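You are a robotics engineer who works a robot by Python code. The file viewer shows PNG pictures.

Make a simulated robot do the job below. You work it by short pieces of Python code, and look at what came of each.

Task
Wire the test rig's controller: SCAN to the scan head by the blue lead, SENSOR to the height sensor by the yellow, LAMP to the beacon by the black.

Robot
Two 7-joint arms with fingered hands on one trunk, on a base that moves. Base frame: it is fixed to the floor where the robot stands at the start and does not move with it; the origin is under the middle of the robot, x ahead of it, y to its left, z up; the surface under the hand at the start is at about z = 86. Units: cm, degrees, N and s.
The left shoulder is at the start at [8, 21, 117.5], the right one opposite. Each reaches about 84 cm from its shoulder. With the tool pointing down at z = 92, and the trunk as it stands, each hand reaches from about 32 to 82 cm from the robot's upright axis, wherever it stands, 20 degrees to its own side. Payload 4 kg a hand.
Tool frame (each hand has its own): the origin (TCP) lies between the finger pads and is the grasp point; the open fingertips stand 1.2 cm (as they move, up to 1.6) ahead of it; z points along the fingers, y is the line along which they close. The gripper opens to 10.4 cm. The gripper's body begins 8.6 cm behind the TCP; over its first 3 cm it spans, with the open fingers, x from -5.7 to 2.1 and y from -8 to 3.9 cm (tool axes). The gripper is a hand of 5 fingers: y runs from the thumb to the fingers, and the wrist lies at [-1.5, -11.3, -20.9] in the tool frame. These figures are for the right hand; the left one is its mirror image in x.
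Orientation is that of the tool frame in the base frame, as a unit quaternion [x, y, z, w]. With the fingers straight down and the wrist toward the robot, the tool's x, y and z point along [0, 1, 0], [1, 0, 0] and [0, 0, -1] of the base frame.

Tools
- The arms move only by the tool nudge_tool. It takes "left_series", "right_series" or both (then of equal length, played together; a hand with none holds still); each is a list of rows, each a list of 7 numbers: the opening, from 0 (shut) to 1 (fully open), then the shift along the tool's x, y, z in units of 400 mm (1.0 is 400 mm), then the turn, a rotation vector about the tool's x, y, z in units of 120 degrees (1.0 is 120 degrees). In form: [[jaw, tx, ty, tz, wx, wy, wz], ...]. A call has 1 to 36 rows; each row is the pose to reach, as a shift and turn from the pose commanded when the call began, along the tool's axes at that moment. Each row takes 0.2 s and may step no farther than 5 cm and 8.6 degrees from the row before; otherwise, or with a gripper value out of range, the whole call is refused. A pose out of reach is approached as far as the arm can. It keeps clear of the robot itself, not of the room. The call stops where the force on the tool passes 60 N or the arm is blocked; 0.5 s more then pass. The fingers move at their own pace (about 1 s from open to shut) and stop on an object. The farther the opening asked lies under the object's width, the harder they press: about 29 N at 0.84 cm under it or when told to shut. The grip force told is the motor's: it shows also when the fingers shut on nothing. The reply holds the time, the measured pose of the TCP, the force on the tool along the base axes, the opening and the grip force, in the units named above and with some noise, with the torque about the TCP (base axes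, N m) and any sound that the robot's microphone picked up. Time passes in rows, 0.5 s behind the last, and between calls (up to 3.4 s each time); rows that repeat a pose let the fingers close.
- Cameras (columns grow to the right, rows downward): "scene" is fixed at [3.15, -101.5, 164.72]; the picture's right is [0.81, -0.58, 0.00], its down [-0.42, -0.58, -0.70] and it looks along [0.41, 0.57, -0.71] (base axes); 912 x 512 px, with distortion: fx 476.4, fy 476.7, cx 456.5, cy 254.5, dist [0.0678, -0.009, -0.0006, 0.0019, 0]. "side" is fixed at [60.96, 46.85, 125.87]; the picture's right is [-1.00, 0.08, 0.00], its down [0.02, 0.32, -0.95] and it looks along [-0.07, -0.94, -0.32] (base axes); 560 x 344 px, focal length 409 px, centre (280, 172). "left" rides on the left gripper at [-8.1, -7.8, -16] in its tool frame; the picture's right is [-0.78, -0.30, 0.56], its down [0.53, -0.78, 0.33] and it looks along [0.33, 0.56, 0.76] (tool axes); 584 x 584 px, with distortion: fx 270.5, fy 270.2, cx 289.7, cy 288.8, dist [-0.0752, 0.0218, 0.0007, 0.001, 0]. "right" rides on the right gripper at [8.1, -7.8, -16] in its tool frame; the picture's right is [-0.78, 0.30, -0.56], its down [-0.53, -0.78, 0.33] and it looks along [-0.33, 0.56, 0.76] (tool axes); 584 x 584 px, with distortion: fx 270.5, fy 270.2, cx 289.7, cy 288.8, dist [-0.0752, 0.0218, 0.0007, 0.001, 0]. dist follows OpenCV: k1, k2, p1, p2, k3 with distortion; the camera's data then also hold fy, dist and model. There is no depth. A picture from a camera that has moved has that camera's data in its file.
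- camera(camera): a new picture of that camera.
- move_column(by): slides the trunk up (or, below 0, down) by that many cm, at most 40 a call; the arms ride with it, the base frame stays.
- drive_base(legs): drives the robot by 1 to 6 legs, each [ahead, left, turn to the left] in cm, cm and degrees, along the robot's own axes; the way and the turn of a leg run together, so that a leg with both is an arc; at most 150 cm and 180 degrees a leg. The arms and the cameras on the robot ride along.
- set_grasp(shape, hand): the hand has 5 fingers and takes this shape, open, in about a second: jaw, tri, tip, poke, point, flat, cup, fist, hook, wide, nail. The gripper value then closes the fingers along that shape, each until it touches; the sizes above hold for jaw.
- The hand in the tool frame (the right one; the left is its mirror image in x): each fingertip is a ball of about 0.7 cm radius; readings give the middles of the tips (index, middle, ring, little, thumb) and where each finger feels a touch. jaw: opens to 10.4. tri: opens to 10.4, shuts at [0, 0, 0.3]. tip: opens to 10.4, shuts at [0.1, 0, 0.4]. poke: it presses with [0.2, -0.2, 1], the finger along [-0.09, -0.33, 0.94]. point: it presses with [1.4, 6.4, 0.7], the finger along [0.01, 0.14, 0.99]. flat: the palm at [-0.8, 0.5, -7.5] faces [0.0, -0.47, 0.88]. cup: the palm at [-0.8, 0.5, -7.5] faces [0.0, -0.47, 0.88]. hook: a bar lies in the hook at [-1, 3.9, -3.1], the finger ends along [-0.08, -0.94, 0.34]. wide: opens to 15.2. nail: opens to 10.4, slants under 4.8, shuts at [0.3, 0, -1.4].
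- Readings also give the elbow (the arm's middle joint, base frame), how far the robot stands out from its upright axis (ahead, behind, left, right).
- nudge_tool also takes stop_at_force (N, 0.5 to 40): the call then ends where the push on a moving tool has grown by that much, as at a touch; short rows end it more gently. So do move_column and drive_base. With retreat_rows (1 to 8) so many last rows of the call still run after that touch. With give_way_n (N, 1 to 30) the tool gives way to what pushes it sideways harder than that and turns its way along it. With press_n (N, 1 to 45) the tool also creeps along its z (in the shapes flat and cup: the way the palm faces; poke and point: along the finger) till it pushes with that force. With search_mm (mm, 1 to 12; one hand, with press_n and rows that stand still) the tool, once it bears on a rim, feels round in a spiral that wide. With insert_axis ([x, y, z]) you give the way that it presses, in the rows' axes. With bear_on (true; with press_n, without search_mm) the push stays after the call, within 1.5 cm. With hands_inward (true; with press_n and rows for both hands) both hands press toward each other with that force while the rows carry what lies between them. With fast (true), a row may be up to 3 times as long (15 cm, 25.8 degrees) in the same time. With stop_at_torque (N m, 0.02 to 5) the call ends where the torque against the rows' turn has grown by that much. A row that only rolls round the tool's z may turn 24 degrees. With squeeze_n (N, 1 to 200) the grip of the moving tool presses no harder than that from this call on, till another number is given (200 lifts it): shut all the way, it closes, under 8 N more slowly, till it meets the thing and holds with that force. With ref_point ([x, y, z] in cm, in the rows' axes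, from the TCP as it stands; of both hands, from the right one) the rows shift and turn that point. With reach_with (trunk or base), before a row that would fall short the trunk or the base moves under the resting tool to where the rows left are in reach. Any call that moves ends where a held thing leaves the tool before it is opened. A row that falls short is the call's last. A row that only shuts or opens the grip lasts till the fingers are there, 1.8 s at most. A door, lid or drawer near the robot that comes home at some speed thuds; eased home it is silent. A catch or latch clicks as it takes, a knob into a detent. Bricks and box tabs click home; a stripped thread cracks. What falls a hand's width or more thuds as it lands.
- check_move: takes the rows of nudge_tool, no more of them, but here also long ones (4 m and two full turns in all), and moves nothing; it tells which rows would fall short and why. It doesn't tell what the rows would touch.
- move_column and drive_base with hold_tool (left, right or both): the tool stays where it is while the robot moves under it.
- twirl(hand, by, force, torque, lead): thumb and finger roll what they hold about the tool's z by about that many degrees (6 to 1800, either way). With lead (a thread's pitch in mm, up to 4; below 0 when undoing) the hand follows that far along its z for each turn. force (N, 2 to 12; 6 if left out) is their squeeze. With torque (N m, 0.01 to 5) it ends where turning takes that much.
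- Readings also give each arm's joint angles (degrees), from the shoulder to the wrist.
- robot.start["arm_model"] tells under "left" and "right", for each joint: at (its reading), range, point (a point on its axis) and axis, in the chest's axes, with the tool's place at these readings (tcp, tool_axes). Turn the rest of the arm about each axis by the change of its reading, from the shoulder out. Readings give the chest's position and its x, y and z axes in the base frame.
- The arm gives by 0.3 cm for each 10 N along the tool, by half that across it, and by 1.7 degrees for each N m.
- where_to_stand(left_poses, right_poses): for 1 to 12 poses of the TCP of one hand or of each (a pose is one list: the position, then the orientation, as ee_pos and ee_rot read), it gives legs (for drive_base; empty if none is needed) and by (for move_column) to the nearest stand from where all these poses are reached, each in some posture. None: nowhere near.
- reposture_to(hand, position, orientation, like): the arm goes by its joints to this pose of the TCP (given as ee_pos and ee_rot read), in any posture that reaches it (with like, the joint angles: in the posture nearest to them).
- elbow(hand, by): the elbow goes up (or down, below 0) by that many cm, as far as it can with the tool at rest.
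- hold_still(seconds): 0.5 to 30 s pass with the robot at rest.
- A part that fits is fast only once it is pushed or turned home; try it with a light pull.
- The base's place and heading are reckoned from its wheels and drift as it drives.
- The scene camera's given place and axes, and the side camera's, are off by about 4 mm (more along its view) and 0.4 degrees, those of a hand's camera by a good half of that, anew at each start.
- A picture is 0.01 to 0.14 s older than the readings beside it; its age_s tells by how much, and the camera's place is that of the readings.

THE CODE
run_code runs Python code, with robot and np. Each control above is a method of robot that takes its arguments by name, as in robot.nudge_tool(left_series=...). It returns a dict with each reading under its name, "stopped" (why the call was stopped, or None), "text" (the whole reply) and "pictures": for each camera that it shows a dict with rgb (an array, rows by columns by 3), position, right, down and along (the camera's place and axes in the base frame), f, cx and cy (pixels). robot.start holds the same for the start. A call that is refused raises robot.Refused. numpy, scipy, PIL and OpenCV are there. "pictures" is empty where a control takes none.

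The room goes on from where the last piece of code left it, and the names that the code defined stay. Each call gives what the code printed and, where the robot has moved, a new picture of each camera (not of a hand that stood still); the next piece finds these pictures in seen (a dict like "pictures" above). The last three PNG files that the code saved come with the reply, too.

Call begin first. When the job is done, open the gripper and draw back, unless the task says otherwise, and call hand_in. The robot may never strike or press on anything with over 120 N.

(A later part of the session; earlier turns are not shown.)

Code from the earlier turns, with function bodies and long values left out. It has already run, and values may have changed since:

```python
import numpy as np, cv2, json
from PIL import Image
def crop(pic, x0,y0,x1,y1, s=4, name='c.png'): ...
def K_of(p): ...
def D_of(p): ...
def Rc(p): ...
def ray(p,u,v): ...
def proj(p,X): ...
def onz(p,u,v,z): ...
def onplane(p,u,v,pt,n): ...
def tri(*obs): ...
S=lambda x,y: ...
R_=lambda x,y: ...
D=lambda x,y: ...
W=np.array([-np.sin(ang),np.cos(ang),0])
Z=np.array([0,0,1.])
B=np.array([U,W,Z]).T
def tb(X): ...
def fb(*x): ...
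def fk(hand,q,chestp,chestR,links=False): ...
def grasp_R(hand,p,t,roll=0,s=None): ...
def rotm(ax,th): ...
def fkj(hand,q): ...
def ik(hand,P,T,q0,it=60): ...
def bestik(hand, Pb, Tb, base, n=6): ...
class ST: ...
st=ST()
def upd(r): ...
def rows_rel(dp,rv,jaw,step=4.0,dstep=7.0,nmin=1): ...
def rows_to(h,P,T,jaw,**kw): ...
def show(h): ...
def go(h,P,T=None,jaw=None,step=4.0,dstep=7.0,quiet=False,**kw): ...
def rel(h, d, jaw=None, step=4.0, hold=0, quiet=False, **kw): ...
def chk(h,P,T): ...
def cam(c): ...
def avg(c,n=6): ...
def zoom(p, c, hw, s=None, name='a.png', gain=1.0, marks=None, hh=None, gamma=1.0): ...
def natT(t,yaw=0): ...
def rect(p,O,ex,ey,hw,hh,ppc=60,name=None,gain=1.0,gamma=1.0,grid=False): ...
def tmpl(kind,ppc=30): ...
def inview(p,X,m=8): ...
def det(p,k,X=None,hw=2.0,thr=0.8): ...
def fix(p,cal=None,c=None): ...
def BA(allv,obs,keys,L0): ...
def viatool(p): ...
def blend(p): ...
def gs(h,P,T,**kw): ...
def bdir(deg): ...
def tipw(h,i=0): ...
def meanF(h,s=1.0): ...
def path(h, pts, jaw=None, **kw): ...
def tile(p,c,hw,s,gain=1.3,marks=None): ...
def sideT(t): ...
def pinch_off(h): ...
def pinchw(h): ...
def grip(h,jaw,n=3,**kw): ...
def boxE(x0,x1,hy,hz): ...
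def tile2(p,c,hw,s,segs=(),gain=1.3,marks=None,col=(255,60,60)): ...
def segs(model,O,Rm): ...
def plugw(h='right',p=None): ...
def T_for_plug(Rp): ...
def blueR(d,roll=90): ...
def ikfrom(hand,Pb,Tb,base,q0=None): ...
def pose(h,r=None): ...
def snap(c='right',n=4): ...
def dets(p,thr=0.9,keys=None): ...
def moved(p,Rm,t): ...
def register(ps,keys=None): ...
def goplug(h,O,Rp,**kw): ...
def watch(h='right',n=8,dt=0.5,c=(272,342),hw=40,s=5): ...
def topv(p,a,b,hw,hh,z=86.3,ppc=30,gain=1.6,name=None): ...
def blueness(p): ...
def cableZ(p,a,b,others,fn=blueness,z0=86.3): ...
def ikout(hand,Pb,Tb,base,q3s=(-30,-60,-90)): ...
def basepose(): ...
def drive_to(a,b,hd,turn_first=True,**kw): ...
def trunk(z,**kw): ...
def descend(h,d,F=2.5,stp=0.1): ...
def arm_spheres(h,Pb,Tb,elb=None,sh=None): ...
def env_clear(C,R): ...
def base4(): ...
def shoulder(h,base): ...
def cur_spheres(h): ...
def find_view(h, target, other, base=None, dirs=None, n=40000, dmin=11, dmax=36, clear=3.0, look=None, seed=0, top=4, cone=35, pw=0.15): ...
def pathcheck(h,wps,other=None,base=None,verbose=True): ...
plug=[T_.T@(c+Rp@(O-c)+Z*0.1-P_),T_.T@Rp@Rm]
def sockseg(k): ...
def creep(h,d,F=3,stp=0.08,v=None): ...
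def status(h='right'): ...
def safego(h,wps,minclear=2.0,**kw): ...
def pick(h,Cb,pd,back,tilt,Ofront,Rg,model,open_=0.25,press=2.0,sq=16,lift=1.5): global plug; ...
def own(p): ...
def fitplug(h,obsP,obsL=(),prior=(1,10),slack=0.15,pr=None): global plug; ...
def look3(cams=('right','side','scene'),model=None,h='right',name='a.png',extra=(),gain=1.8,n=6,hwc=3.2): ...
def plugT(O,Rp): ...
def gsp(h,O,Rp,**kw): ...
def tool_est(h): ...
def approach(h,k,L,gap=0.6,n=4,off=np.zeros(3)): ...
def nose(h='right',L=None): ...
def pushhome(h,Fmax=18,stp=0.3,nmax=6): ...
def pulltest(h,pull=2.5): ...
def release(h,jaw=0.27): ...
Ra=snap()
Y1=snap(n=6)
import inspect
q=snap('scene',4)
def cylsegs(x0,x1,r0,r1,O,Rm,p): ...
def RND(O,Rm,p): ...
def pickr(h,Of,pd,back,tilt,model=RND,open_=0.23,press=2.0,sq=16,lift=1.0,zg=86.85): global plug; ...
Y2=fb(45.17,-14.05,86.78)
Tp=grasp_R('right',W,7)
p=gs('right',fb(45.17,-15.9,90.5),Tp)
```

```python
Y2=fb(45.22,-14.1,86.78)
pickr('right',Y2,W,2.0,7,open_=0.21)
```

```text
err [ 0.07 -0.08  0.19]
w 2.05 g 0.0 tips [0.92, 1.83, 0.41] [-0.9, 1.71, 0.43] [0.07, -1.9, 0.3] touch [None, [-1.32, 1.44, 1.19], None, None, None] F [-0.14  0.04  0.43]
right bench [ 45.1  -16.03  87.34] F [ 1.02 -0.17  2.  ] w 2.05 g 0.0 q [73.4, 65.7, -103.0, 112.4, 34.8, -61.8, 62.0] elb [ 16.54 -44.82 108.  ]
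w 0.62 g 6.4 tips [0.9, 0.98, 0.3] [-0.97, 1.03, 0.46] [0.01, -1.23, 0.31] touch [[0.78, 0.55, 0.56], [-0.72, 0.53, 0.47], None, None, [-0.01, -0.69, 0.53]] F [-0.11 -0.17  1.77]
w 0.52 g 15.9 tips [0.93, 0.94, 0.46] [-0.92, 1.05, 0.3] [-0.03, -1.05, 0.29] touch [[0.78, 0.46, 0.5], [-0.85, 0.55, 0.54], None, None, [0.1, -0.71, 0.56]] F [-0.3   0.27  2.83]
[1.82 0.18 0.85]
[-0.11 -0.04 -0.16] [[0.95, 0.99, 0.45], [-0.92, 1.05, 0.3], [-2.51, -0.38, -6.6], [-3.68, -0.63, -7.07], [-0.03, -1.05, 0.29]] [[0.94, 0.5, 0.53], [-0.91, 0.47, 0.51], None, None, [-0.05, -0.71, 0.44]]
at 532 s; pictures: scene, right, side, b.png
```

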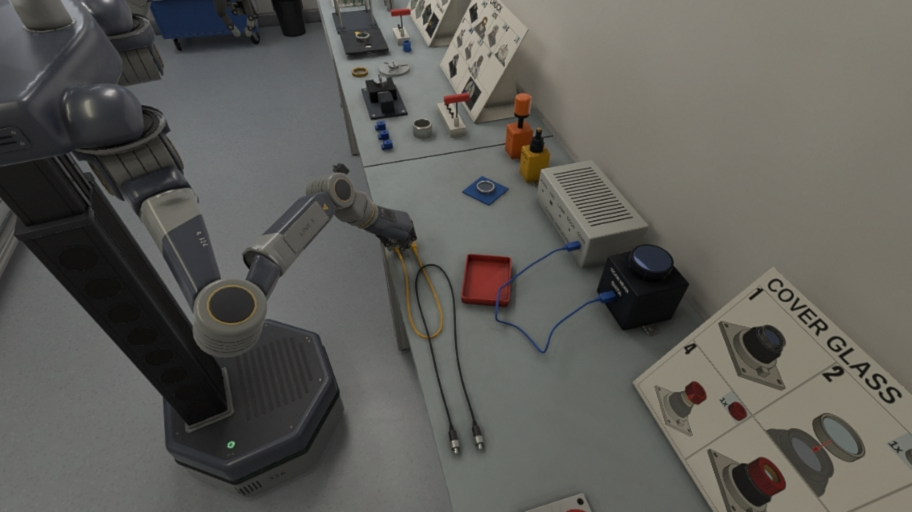

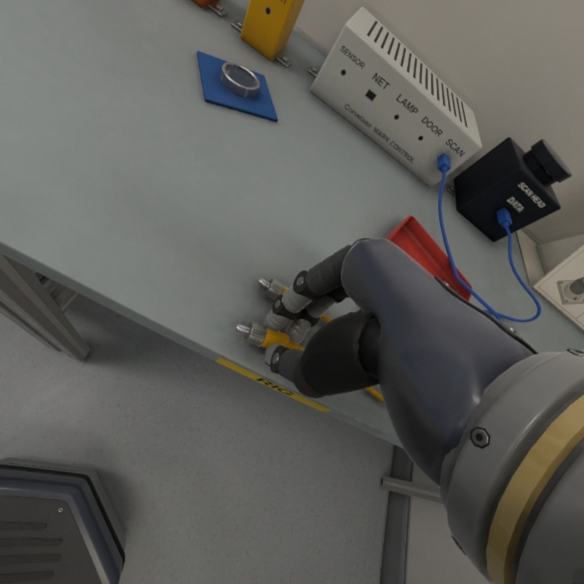

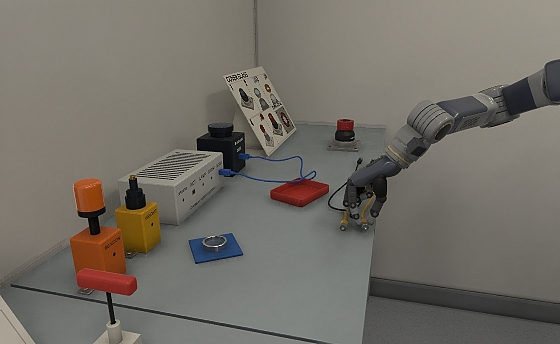

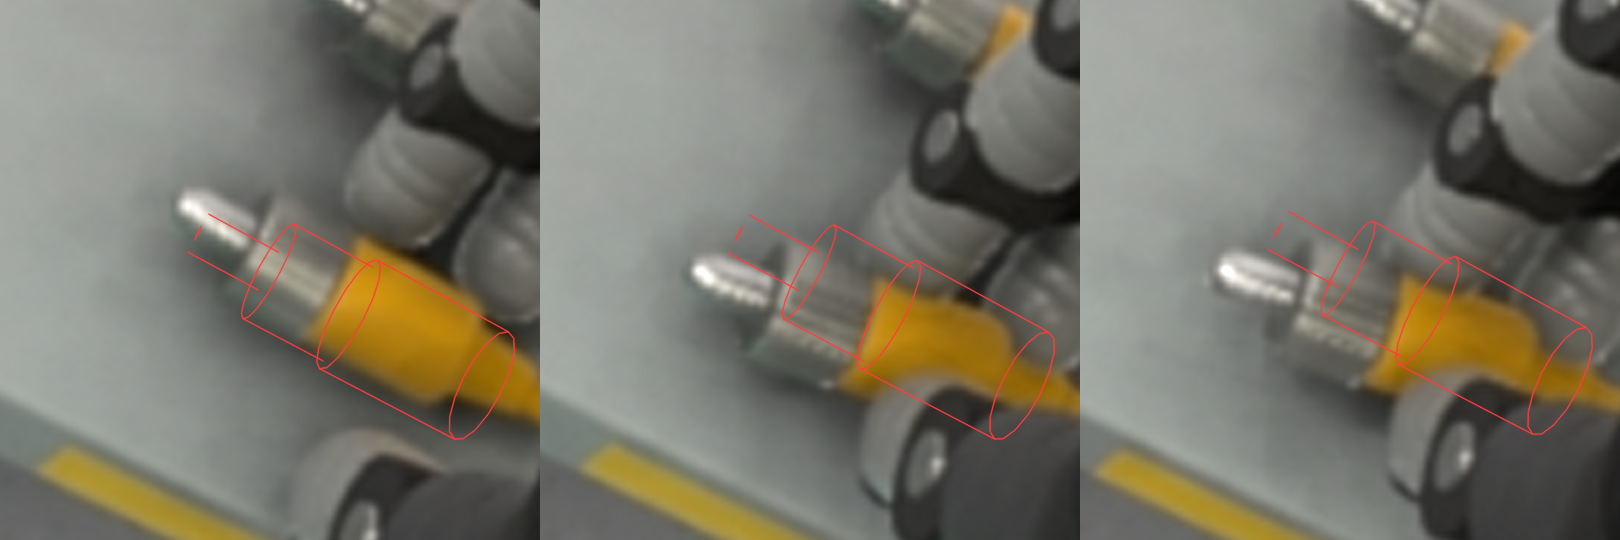

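```python
rel('right',[0.3,8,0],step=1.0,stop_at_force=4)
rel('right',[3.0,7,0],step=1.0,stop_at_force=4)
q=snap('scene',4);topv(q,56,-25,45,18,z=86.3,ppc=14,name='b.png')
print(st.r['right_touch'])
```

```text
right bench [45.41 -8.25 88.23] F [0.02 0.85 1.  ] w 0.5 g 16.1 q [55.9, 63.1, -97.5, 110.7, 30.3, -72.8, 72.2] elb [ 23.34 -40.16 106.58]
right bench [48.42 -1.18 88.3 ] F [-0.77  0.37 -0.3 ] w 0.5 g 15.9 q [38.3, 63.1, -91.1, 99.4, 30.1, -75.6, 76.1] elb [ 28.7  -34.06 106.27]
[[0.89, 0.49, 0.58], [-0.72, 0.66, 0.55], None, None, [0.12, -0.59, 0.53]]
at 540 s; pictures: scene, right, side, b.png
```

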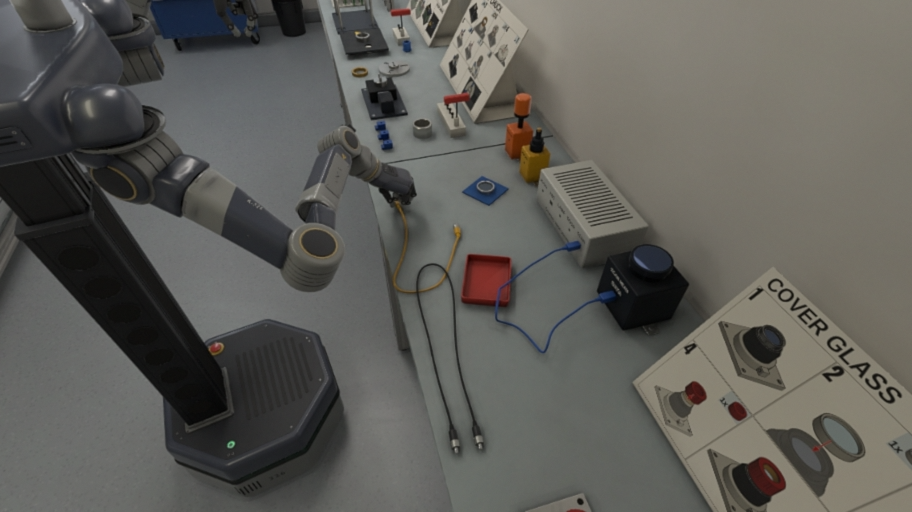

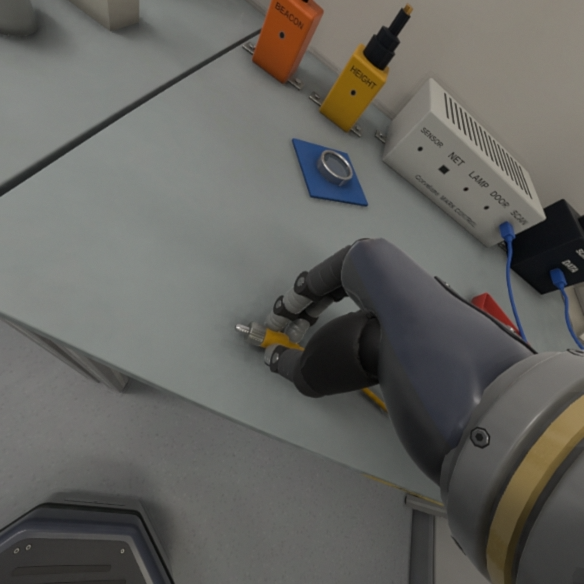

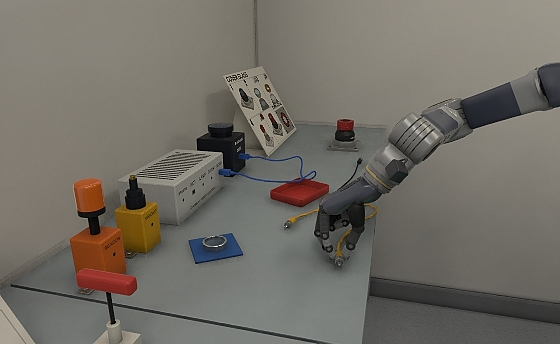

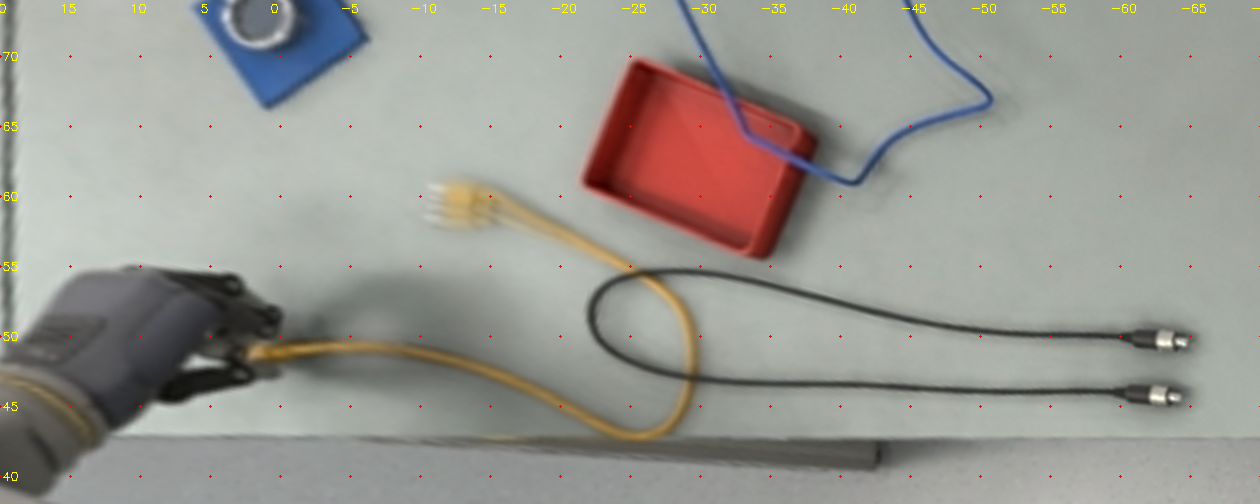

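```python
upd(robot.hold_still(seconds=2))
q=snap('scene',4);topv(q,56,-25,45,18,z=86.3,ppc=14,name='b.png')
```

```text
at 542 s; pictures: scene, side, b.png
```

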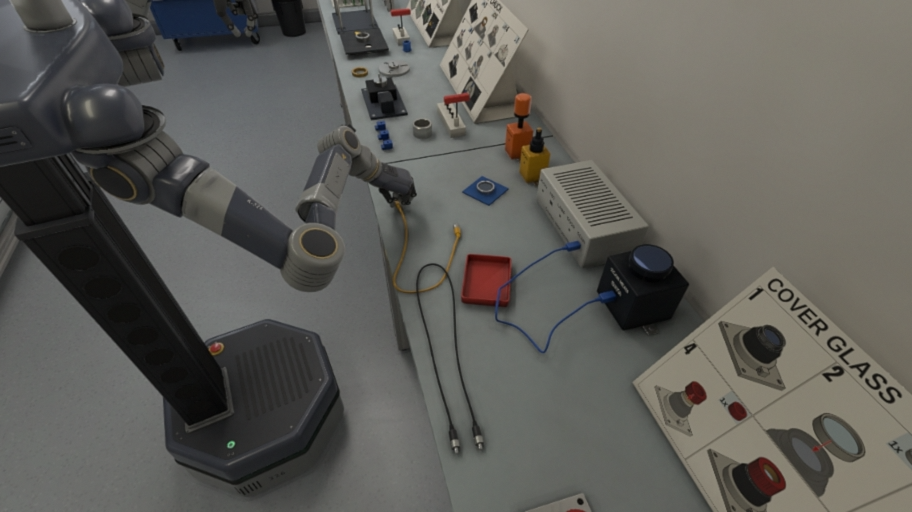

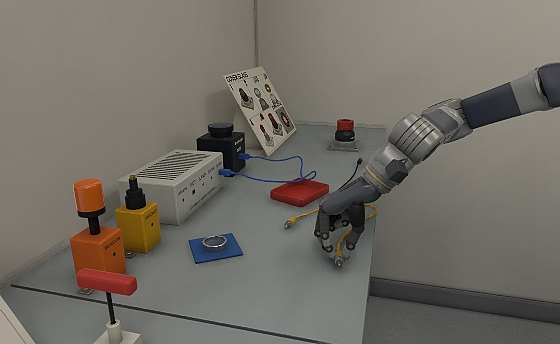

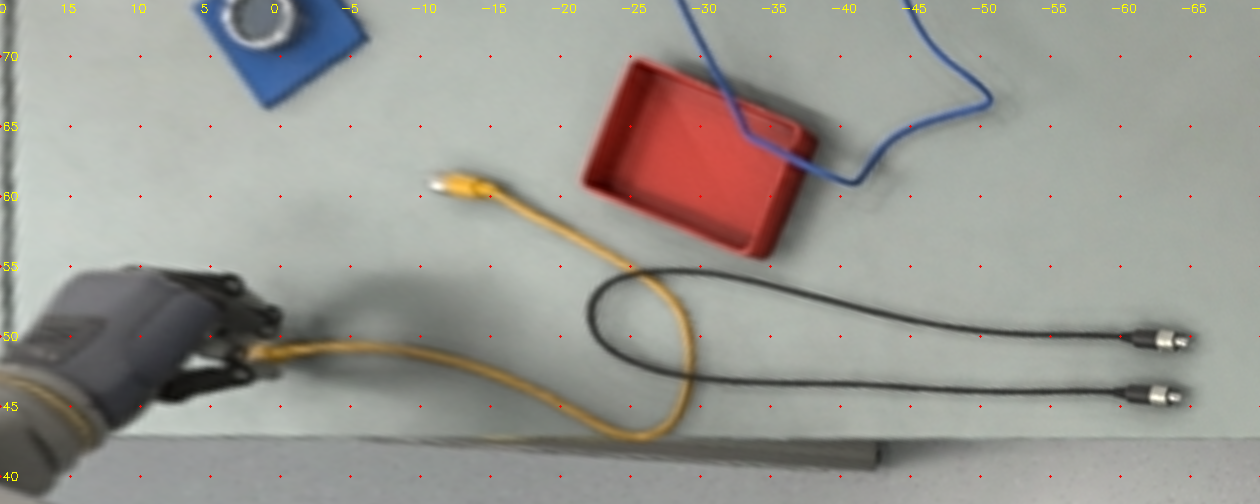

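```python
ims=[]
for k in range(2):
    rel('right',[0.7,4.5,0],step=0.6,stop_at_force=4);upd(robot.hold_still(seconds=1.5))
    q=snap('scene',4);ims.append(topv(q,58,-15,35,20,z=86.3,ppc=12))
Image.fromarray(np.vstack(ims)).save('b.png')
```

```text
right bench [49.06  3.32 88.24] F [ 0.32  0.01 -0.3 ] w 0.53 g 16.6 q [28.5, 63.7, -88.3, 93.2, 29.8, -77.0, 78.8] elb [ 31.26 -30.21 106.6 ]
right bench [49.95  7.7  88.24] F [-0.22  0.03 -0.3 ] w 0.53 g 15.9 q [19.1, 64.9, -85.7, 85.8, 30.2, -77.2, 80.7] elb [ 32.42 -26.01 107.28]
at 549 s; pictures: scene, right, side, b.png
```

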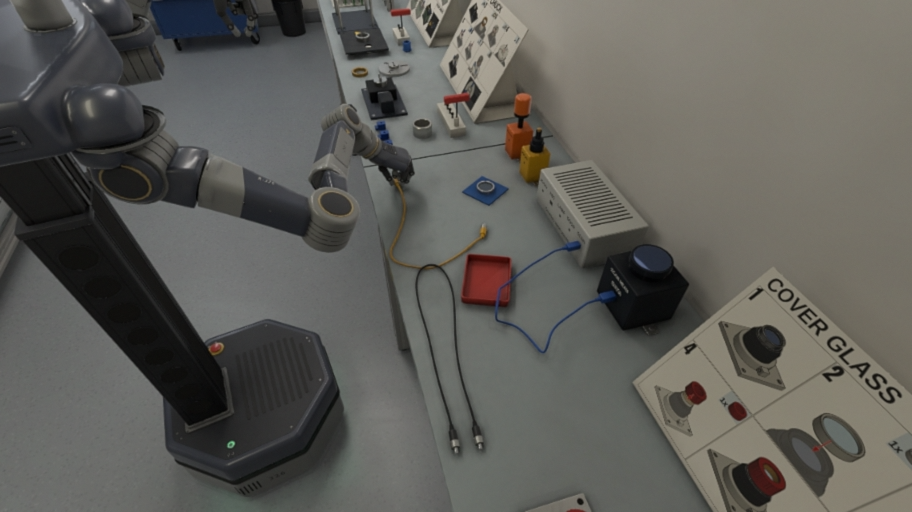

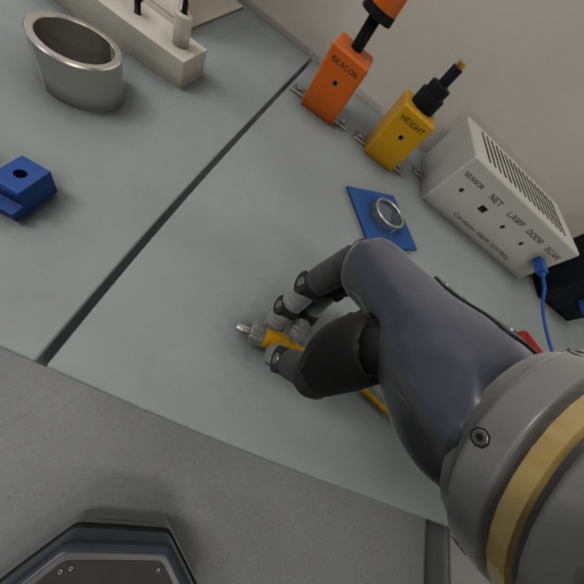

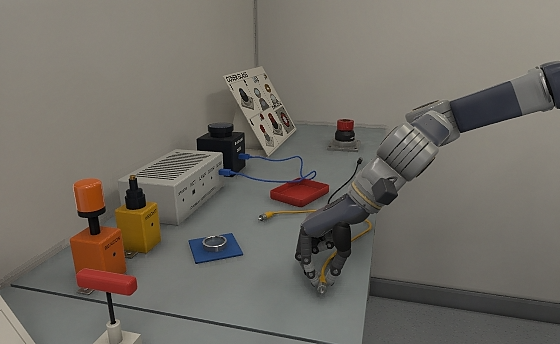

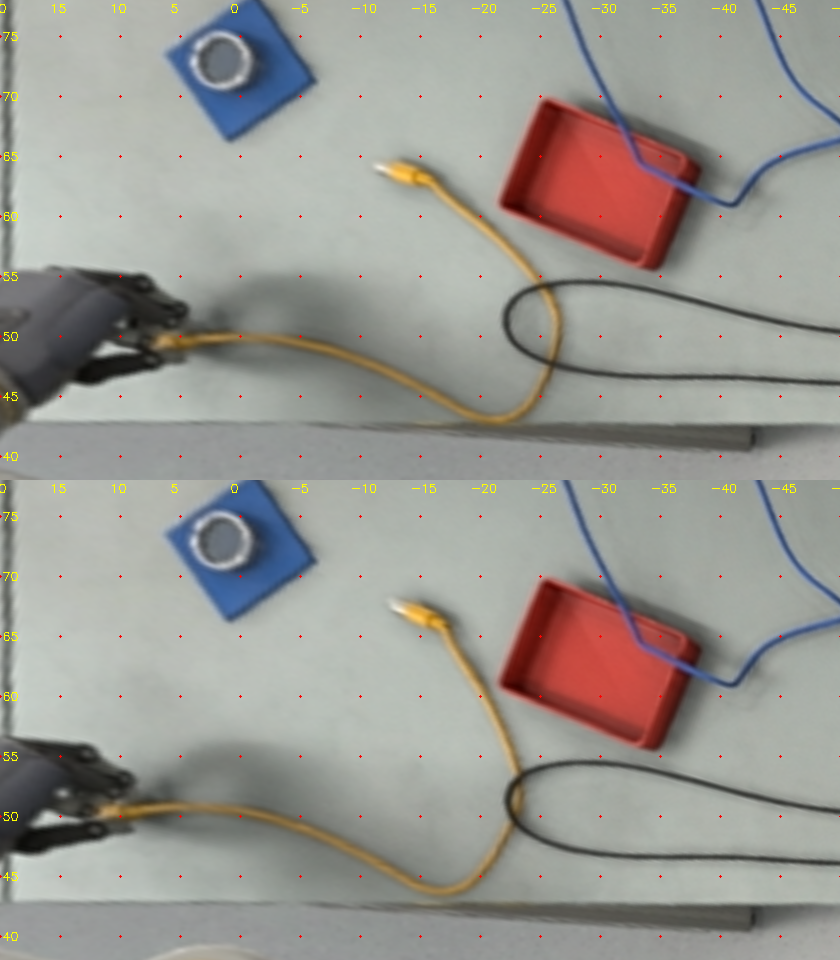

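```python
ims=[]
rel('right',[2.0,4.0,0],step=0.6,stop_at_force=4);upd(robot.hold_still(seconds=1.5))
q=snap('scene',4);ims.append(topv(q,58,-15,35,20,z=86.3,ppc=12))
Image.fromarray(np.vstack(ims)).save('b.png')
print(st.r['left_ee_pos'] if 'left_ee_pos' in st.r else list(st.r.keys()))
```

```text
right bench [51.84 11.79 88.17] F [-0.11  0.6  -0.1 ] w 0.54 g 15.6 q [10.3, 67.0, -83.1, 75.2, 31.8, -74.8, 80.1] elb [ 33.63 -21.86 108.01]
[33.71, 34.82, 115.37]
at 553 s; pictures: scene, right, side, b.png
```

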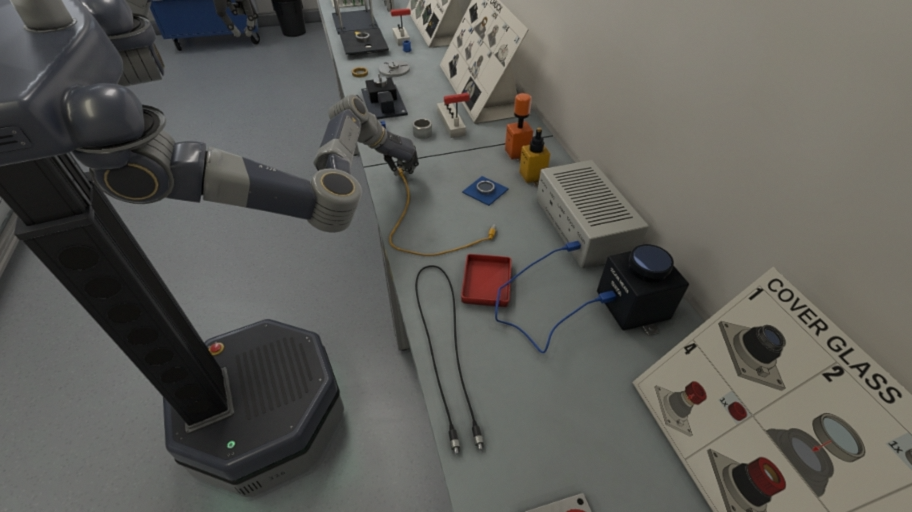

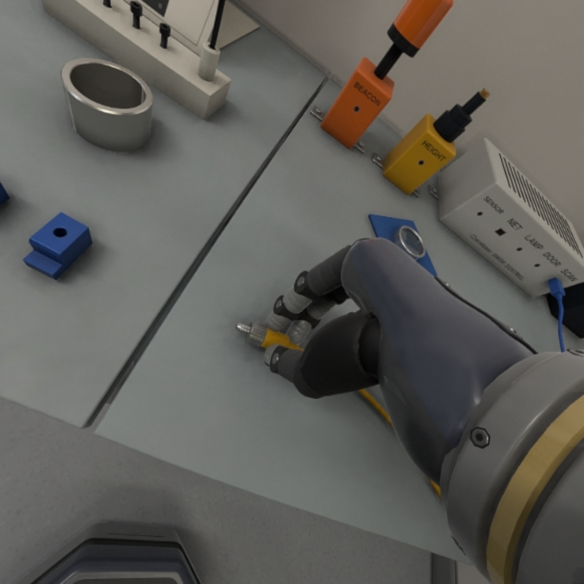

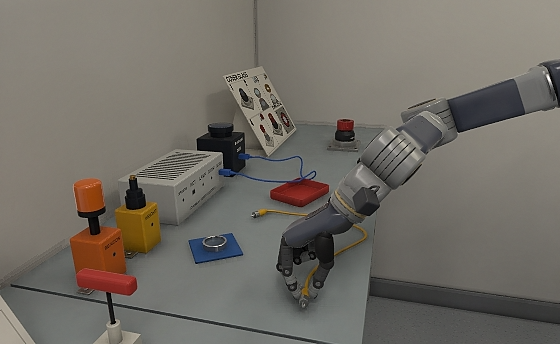

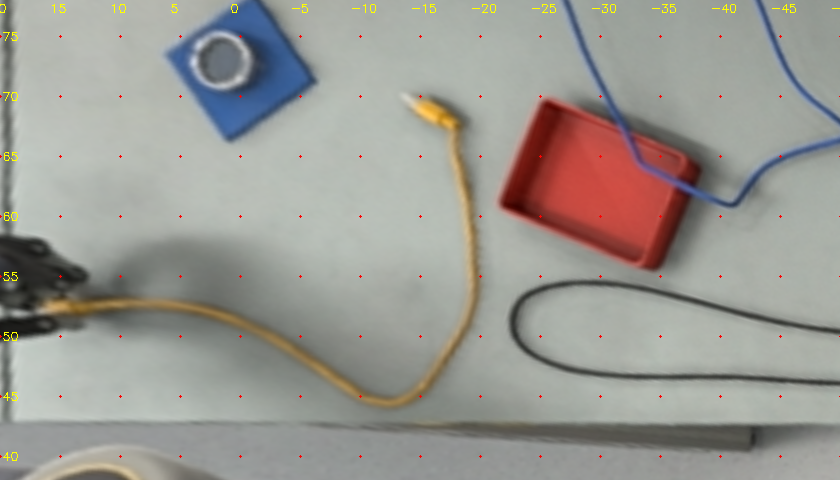

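```python
rel('right',[0,-1,5],step=0.8)
O,Rm=plugw('right');print(tb(O))
vs=find_view('left',tb(O),cur_spheres('right'),dirs=[-0.75,0.6,0.1],dmin=11,dmax=26,cone=30,top=6)
for v in vs: pathcheck('left',[v])
```

```text
right bench [52.   10.74 93.42] F [ 0.25  0.19 -0.9 ] w 0.3 g 15.5 q [12.1, 71.8, -79.7, 79.4, 36.2, -80.3, 77.8] elb [ 34.46 -23.05 109.94]
[52.18 12.65 92.81]
d 12.8 cam [42. 19. 95.] tcp [46.  1. 97.] z [ 0.65 -0.64  0.4 ] q [ 39.  24. -72.  92.  79. -37. 140.] clear 4.0 3.5
d 16.1 cam [41. 24. 94.] tcp [ 59.  21. 102.] z [ 0.98  0.05 -0.2 ] q [ 48.  60. -91.  80.  28.  12. -31.] clear 3.1 3.4
d 14.0 cam [ 42.  19. 100.] tcp [61. 15. 99.] z [ 0.77 -0.25 -0.59] q [  35.   77. -104.   70.   48.   17.    6.] clear 3.7 3.2
d 14.8 cam [ 42.  21. 100.] tcp [61. 16. 99.] z [ 0.78 -0.17 -0.6 ] q [ 33.  55. -66.  70. 104. -27. -92.] clear 4.9 3.2
d 15.1 cam [40. 21. 93.] tcp [42.  2. 97.] z [ 0.42 -0.67  0.61] q [ 54.  12. -76.  89. 101. -47.  93.] clear 3.7 5.5
d 12.6 cam [42. 18. 98.] tcp [47. -1. 97.] z [ 0.62 -0.71  0.33] q [ 22.  19. -52.  93.  57. -43. 142.] clear 3.8 3.3
to [46.  1. 97.] env 2.8 (9, 'left_items') arm 2.3 margin 12 err 0.00 q [ 43.  35. -87.  92.  87. -26. 143.]
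to [ 59.  21. 102.] env 3.1 (0, 'thandle') arm 0.9 margin 14 err 0.00 q [ 48.  62. -94.  80.  39.  14. -40.]
to [61. 15. 99.] env 3.7 (8, 'left_items') arm 0.8 margin 14 err 0.00 q [ 32.  50. -62.  70. 108. -24. -90.]
to [61. 16. 99.] env 4.9 (4, 'left_items') arm 0.7 margin 14 err 0.00 q [ 33.  54. -65.  70. 102. -28. -92.]
to [42.  2. 97.] env 3.7 (9, 'left_items') arm 4.5 margin 11 err 0.00 q [ 58.  16. -83.  89. 106. -43.  92.]
to [47. -1. 97.] env 3.8 (5, 'table') arm 1.9 margin 12 err 0.00 q [ 33.  28. -72.  93.  60. -35. 150.]
at 555 s; pictures: scene, right, side
```

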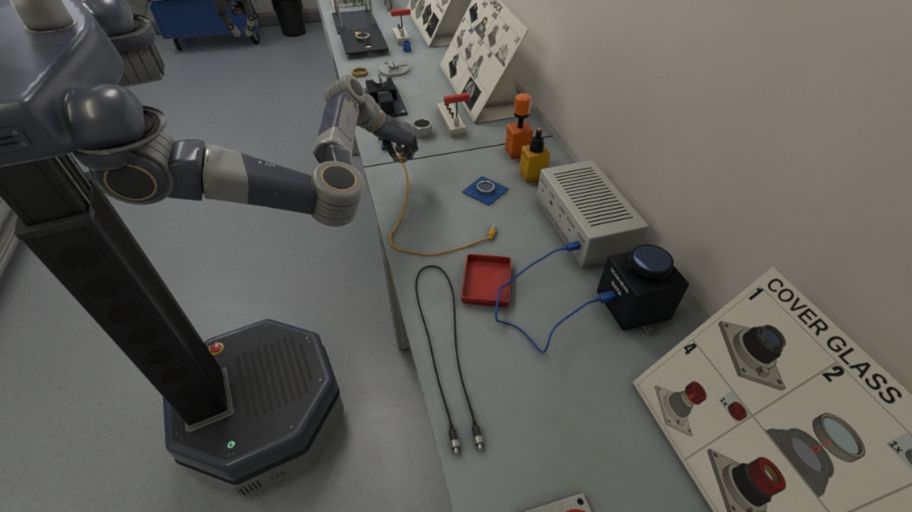

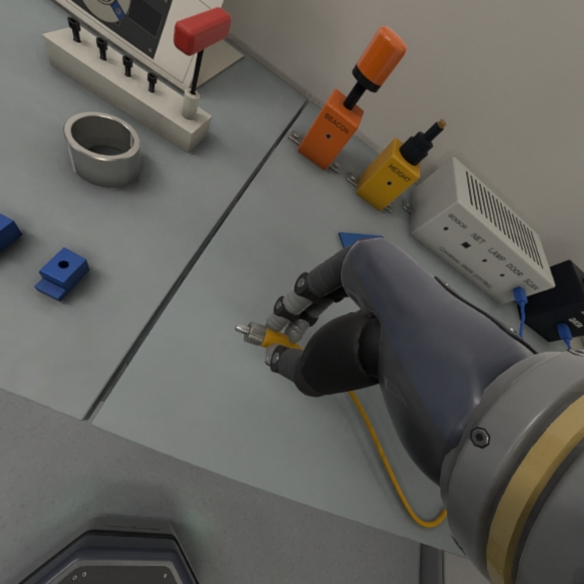

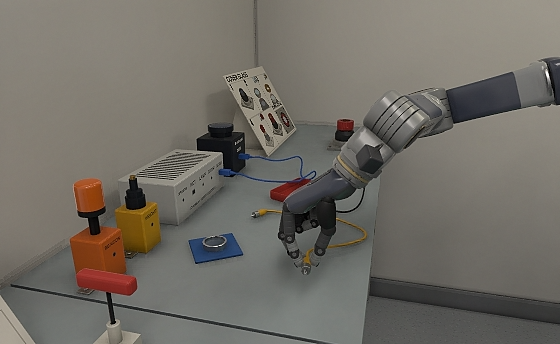

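```python
print(st.r['right_fingertips'],st.r['right_touch'])
rel('right',[0,0.5,-5],step=1.0)
print(st.r['right_fingertips'],st.r['right_touch'])
ps=look3(('right','side'),RND,gain=1.5)
```

```text
[[0.88, 0.91, 0.44], [-0.71, 1.03, 0.43], [-2.51, -0.38, -6.6], [-3.68, -0.63, -7.07], [0.05, -1.08, 0.29]] [[0.8, 0.47, 0.5], [-0.7, 0.48, 0.53], None, None, [0.03, -0.63, 0.55]]
right bench [51.8  11.21 88.15] F [ 0.67 -0.4  -0.1 ] w 0.3 g 16.3 q [11.3, 66.8, -83.3, 76.0, 31.6, -74.8, 79.9] elb [ 33.51 -22.38 107.83]
[[0.88, 0.91, 0.44], [-0.71, 1.03, 0.43], [-2.51, -0.38, -6.6], [-3.68, -0.63, -7.07], [0.05, -1.08, 0.29]] [[0.77, 0.47, 0.59], [-0.68, 0.5, 0.43], None, None, [-0.04, -0.59, 0.53]]
at 556 s; pictures: scene, right, side, a.png
```

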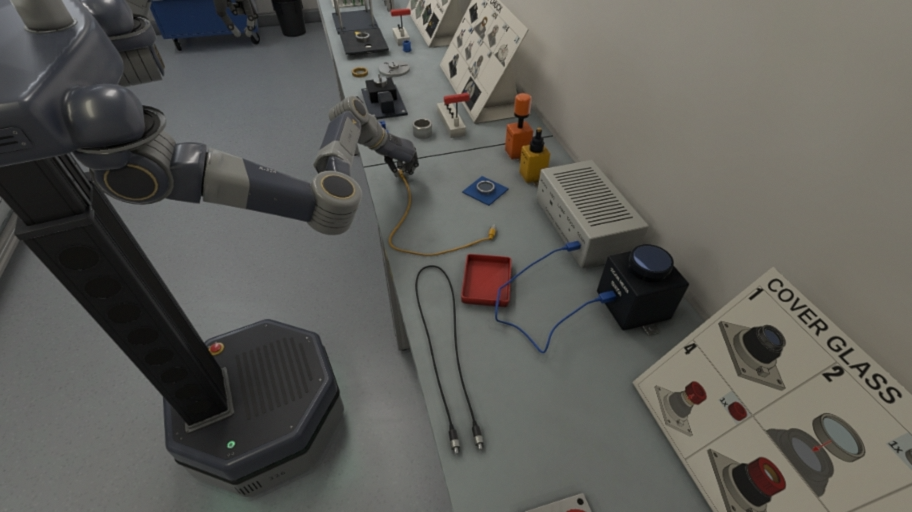

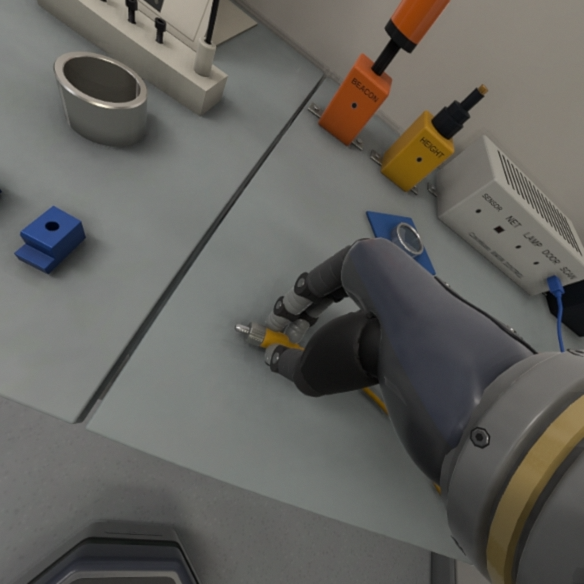

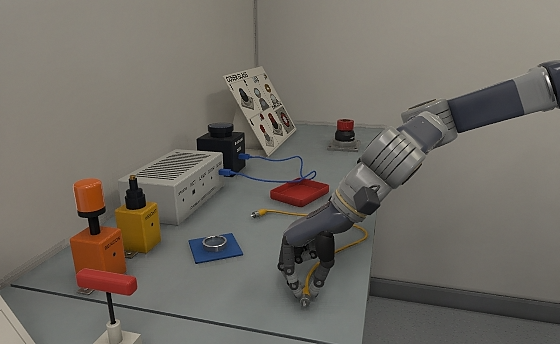

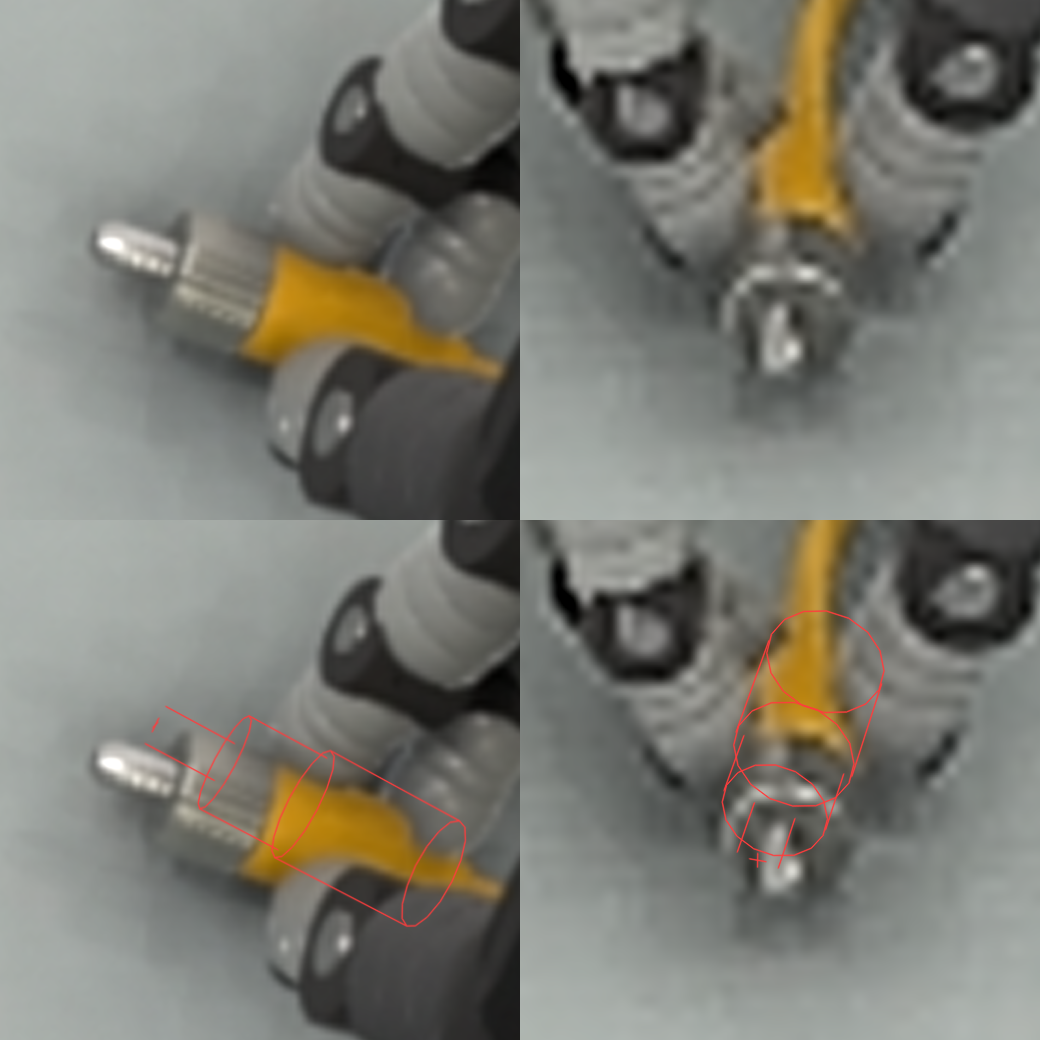

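```python
h='right'
descend(h,1.2,F=2.0);Tp=pose(h)[1];dn=(Tp.T@-Z).tolist()
grip(h,0,n=3,press_n=1.5,insert_axis=dn);show(h);p0=own(snap(h))
grip(h,0.19,n=5);rel(h,[0,0,0.15],step=0.1,quiet=True);rel(h,[0,0.55,0],step=0.15,quiet=True);upd(robot.hold_still(seconds=0.7));show(h)
p1=own(snap(h))
O,Rm=plugw(h)
Image.fromarray(np.hstack([tile2(p,np.array([262.,338.]),45,6,RND(O,Rm,p) if p is p1 else (),gain=1.5) for p in(p0,p1)])).save('b.png')
topv(p1,tb(O)[0],tb(O)[1]-1,4,3,z=86.78,ppc=80,name='c.png');print(tb(pose(h)[0]),st.r['right_fingertips'],st.r.get('right_touch'))
```

```text
STOPPED: stopped in row 10 (right hand): the force on the tool changed by as much as was asked; the commanded pose now lies on the row's line, as far along as the tool got
w 0.3 g 16.2 tips [0.88, 0.91, 0.44] [-0.71, 1.03, 0.43] [0.05, -1.08, 0.29] touch [[0.81, 0.51, 0.55], [-0.72, 0.46, 0.5], None, None, [0.04, -0.56, 0.54]] F [0.04 0.48 1.14]
right bench [51.97 11.16 87.47] F [-0.12 -0.26  1.1 ] w 0.3 g 16.2 q [11.3, 65.9, -83.5, 75.6, 30.8, -74.1, 80.1] elb [ 33.5  -22.34 107.43]
w 2.11 g 0.0 tips [0.93, 1.68, 0.43] [-0.8, 1.74, 0.37] [0.02, -1.8, 0.29] touch None F [ 0.14 -0.1   0.45]
right bench [51.99 11.7  87.49] F [0.38 0.13 0.  ] w 2.11 g 0.1 q [10.2, 66.1, -83.1, 74.5, 30.8, -74.0, 80.1] elb [ 33.48 -21.65 107.35]
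[51.99 11.7  87.49] [[0.93, 1.68, 0.43], [-0.8, 1.74, 0.37], [-2.48, -0.66, -5.6], [-3.72, -0.8, -6.29], [0.02, -1.8, 0.29]] None
at 564 s; pictures: scene, right, side, b.png, c.png
```

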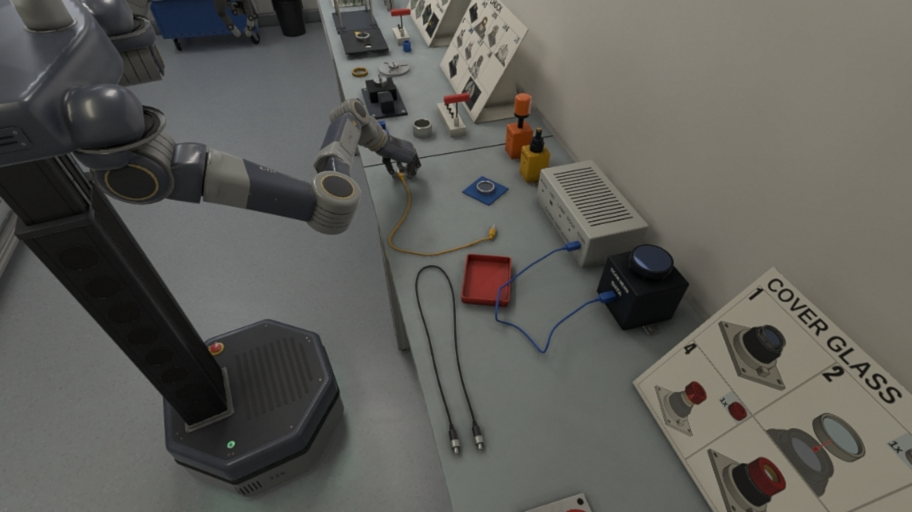

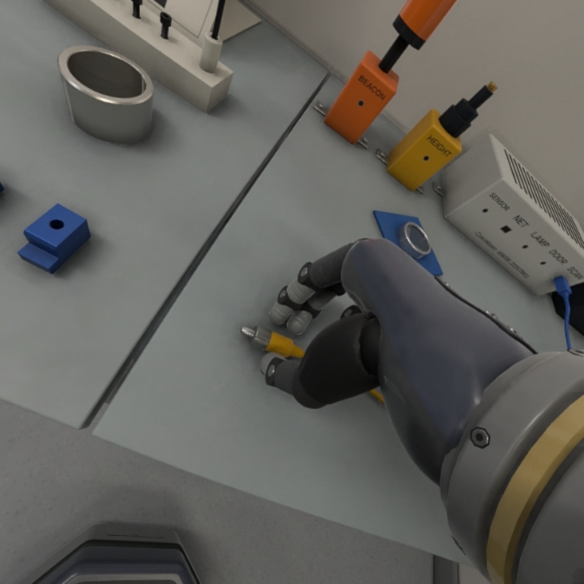

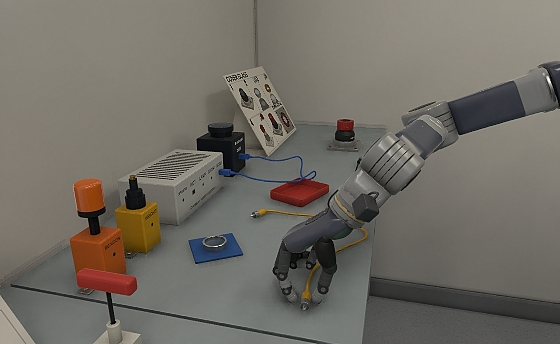

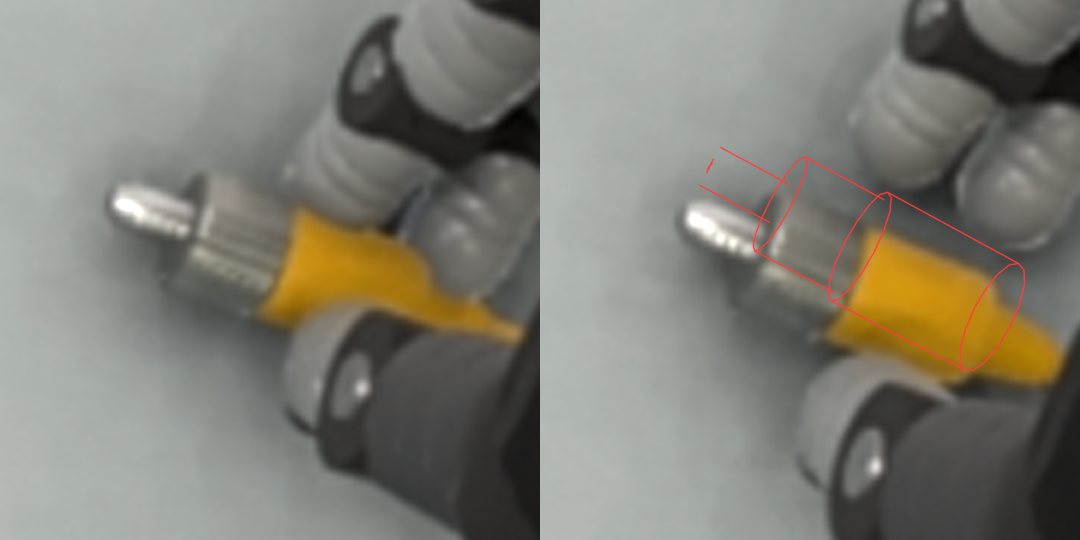

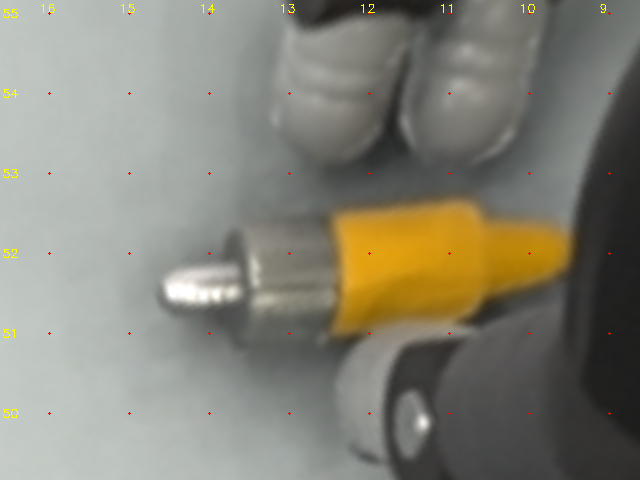

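```python
rel(h,[-0.1,0.15,0],step=0.1,quiet=True)
grip(h,0.19,n=6,press_n=2,insert_axis=dn);show(h)
grip(h,0,n=8,press_n=2,insert_axis=dn,squeeze_n=6)
grip(h,0,n=4,squeeze_n=16);p1=own(snap(h));P_,T_=pose(h);print(tb(P_))
topv(p1,52,12.5,4,3,z=86.78,ppc=80,name='c.png')
plug=[T_.T@(fb(51.85,13.65,86.78)-P_),T_.T@blueR(W,90)];print(plug[0])
rel(h,[0,0,1.5],step=0.3,quiet=True);print(meanF(h,1.5),st.r[h+'_fingertips'],st.r.get(h+'_touch'))
ps=look3(('right','side'),RND,gain=1.5)
```

```text
w 2.09 g 0.0 tips [0.93, 1.68, 0.43] [-0.92, 1.6, 0.37] [0.02, -1.8, 0.29] touch [None, [-1.26, 1.39, 1.21], None, None, None] F [-0.01  0.21  1.4 ]
right bench [51.75 11.78 87.33] F [0.06 0.13 2.5 ] w 2.09 g 0.0 q [9.8, 65.8, -83.1, 74.4, 30.4, -74.0, 80.3] elb [ 33.5  -21.64 107.17]
w 0.84 g 6.2 tips [0.71, 1.06, 0.44] [-0.98, 1.02, 0.43] [-0.06, -1.47, 0.31] touch [[0.81, 0.49, 0.45], [-1.01, 0.46, 0.34], None, None, [0.03, -0.85, 0.52]] F [-0.25  0.29  1.58]
w 0.77 g 15.9 tips [0.87, 0.84, 0.39] [-0.98, 1.02, 0.43] [-0.01, -1.37, 0.34] touch [[0.87, 0.37, 0.53], [-0.96, 0.59, 0.53], None, None, [0.04, -0.9, 0.37]] F [-0.4  -0.11  2.26]
[51.73 11.78 87.34]
[1.79 0.14 0.79]
[ 0.01  0.03 -0.25] [[0.87, 0.84, 0.39], [-0.98, 1.02, 0.43], [-2.51, -0.36, -6.54], [-3.74, -0.54, -7.05], [0.07, -1.26, 0.3]] [[0.96, 0.54, 0.44], [-0.98, 0.5, 0.44], None, None, [-0.03, -0.86, 0.37]]
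at 573 s; pictures: scene, right, side, c.png, a.png
```

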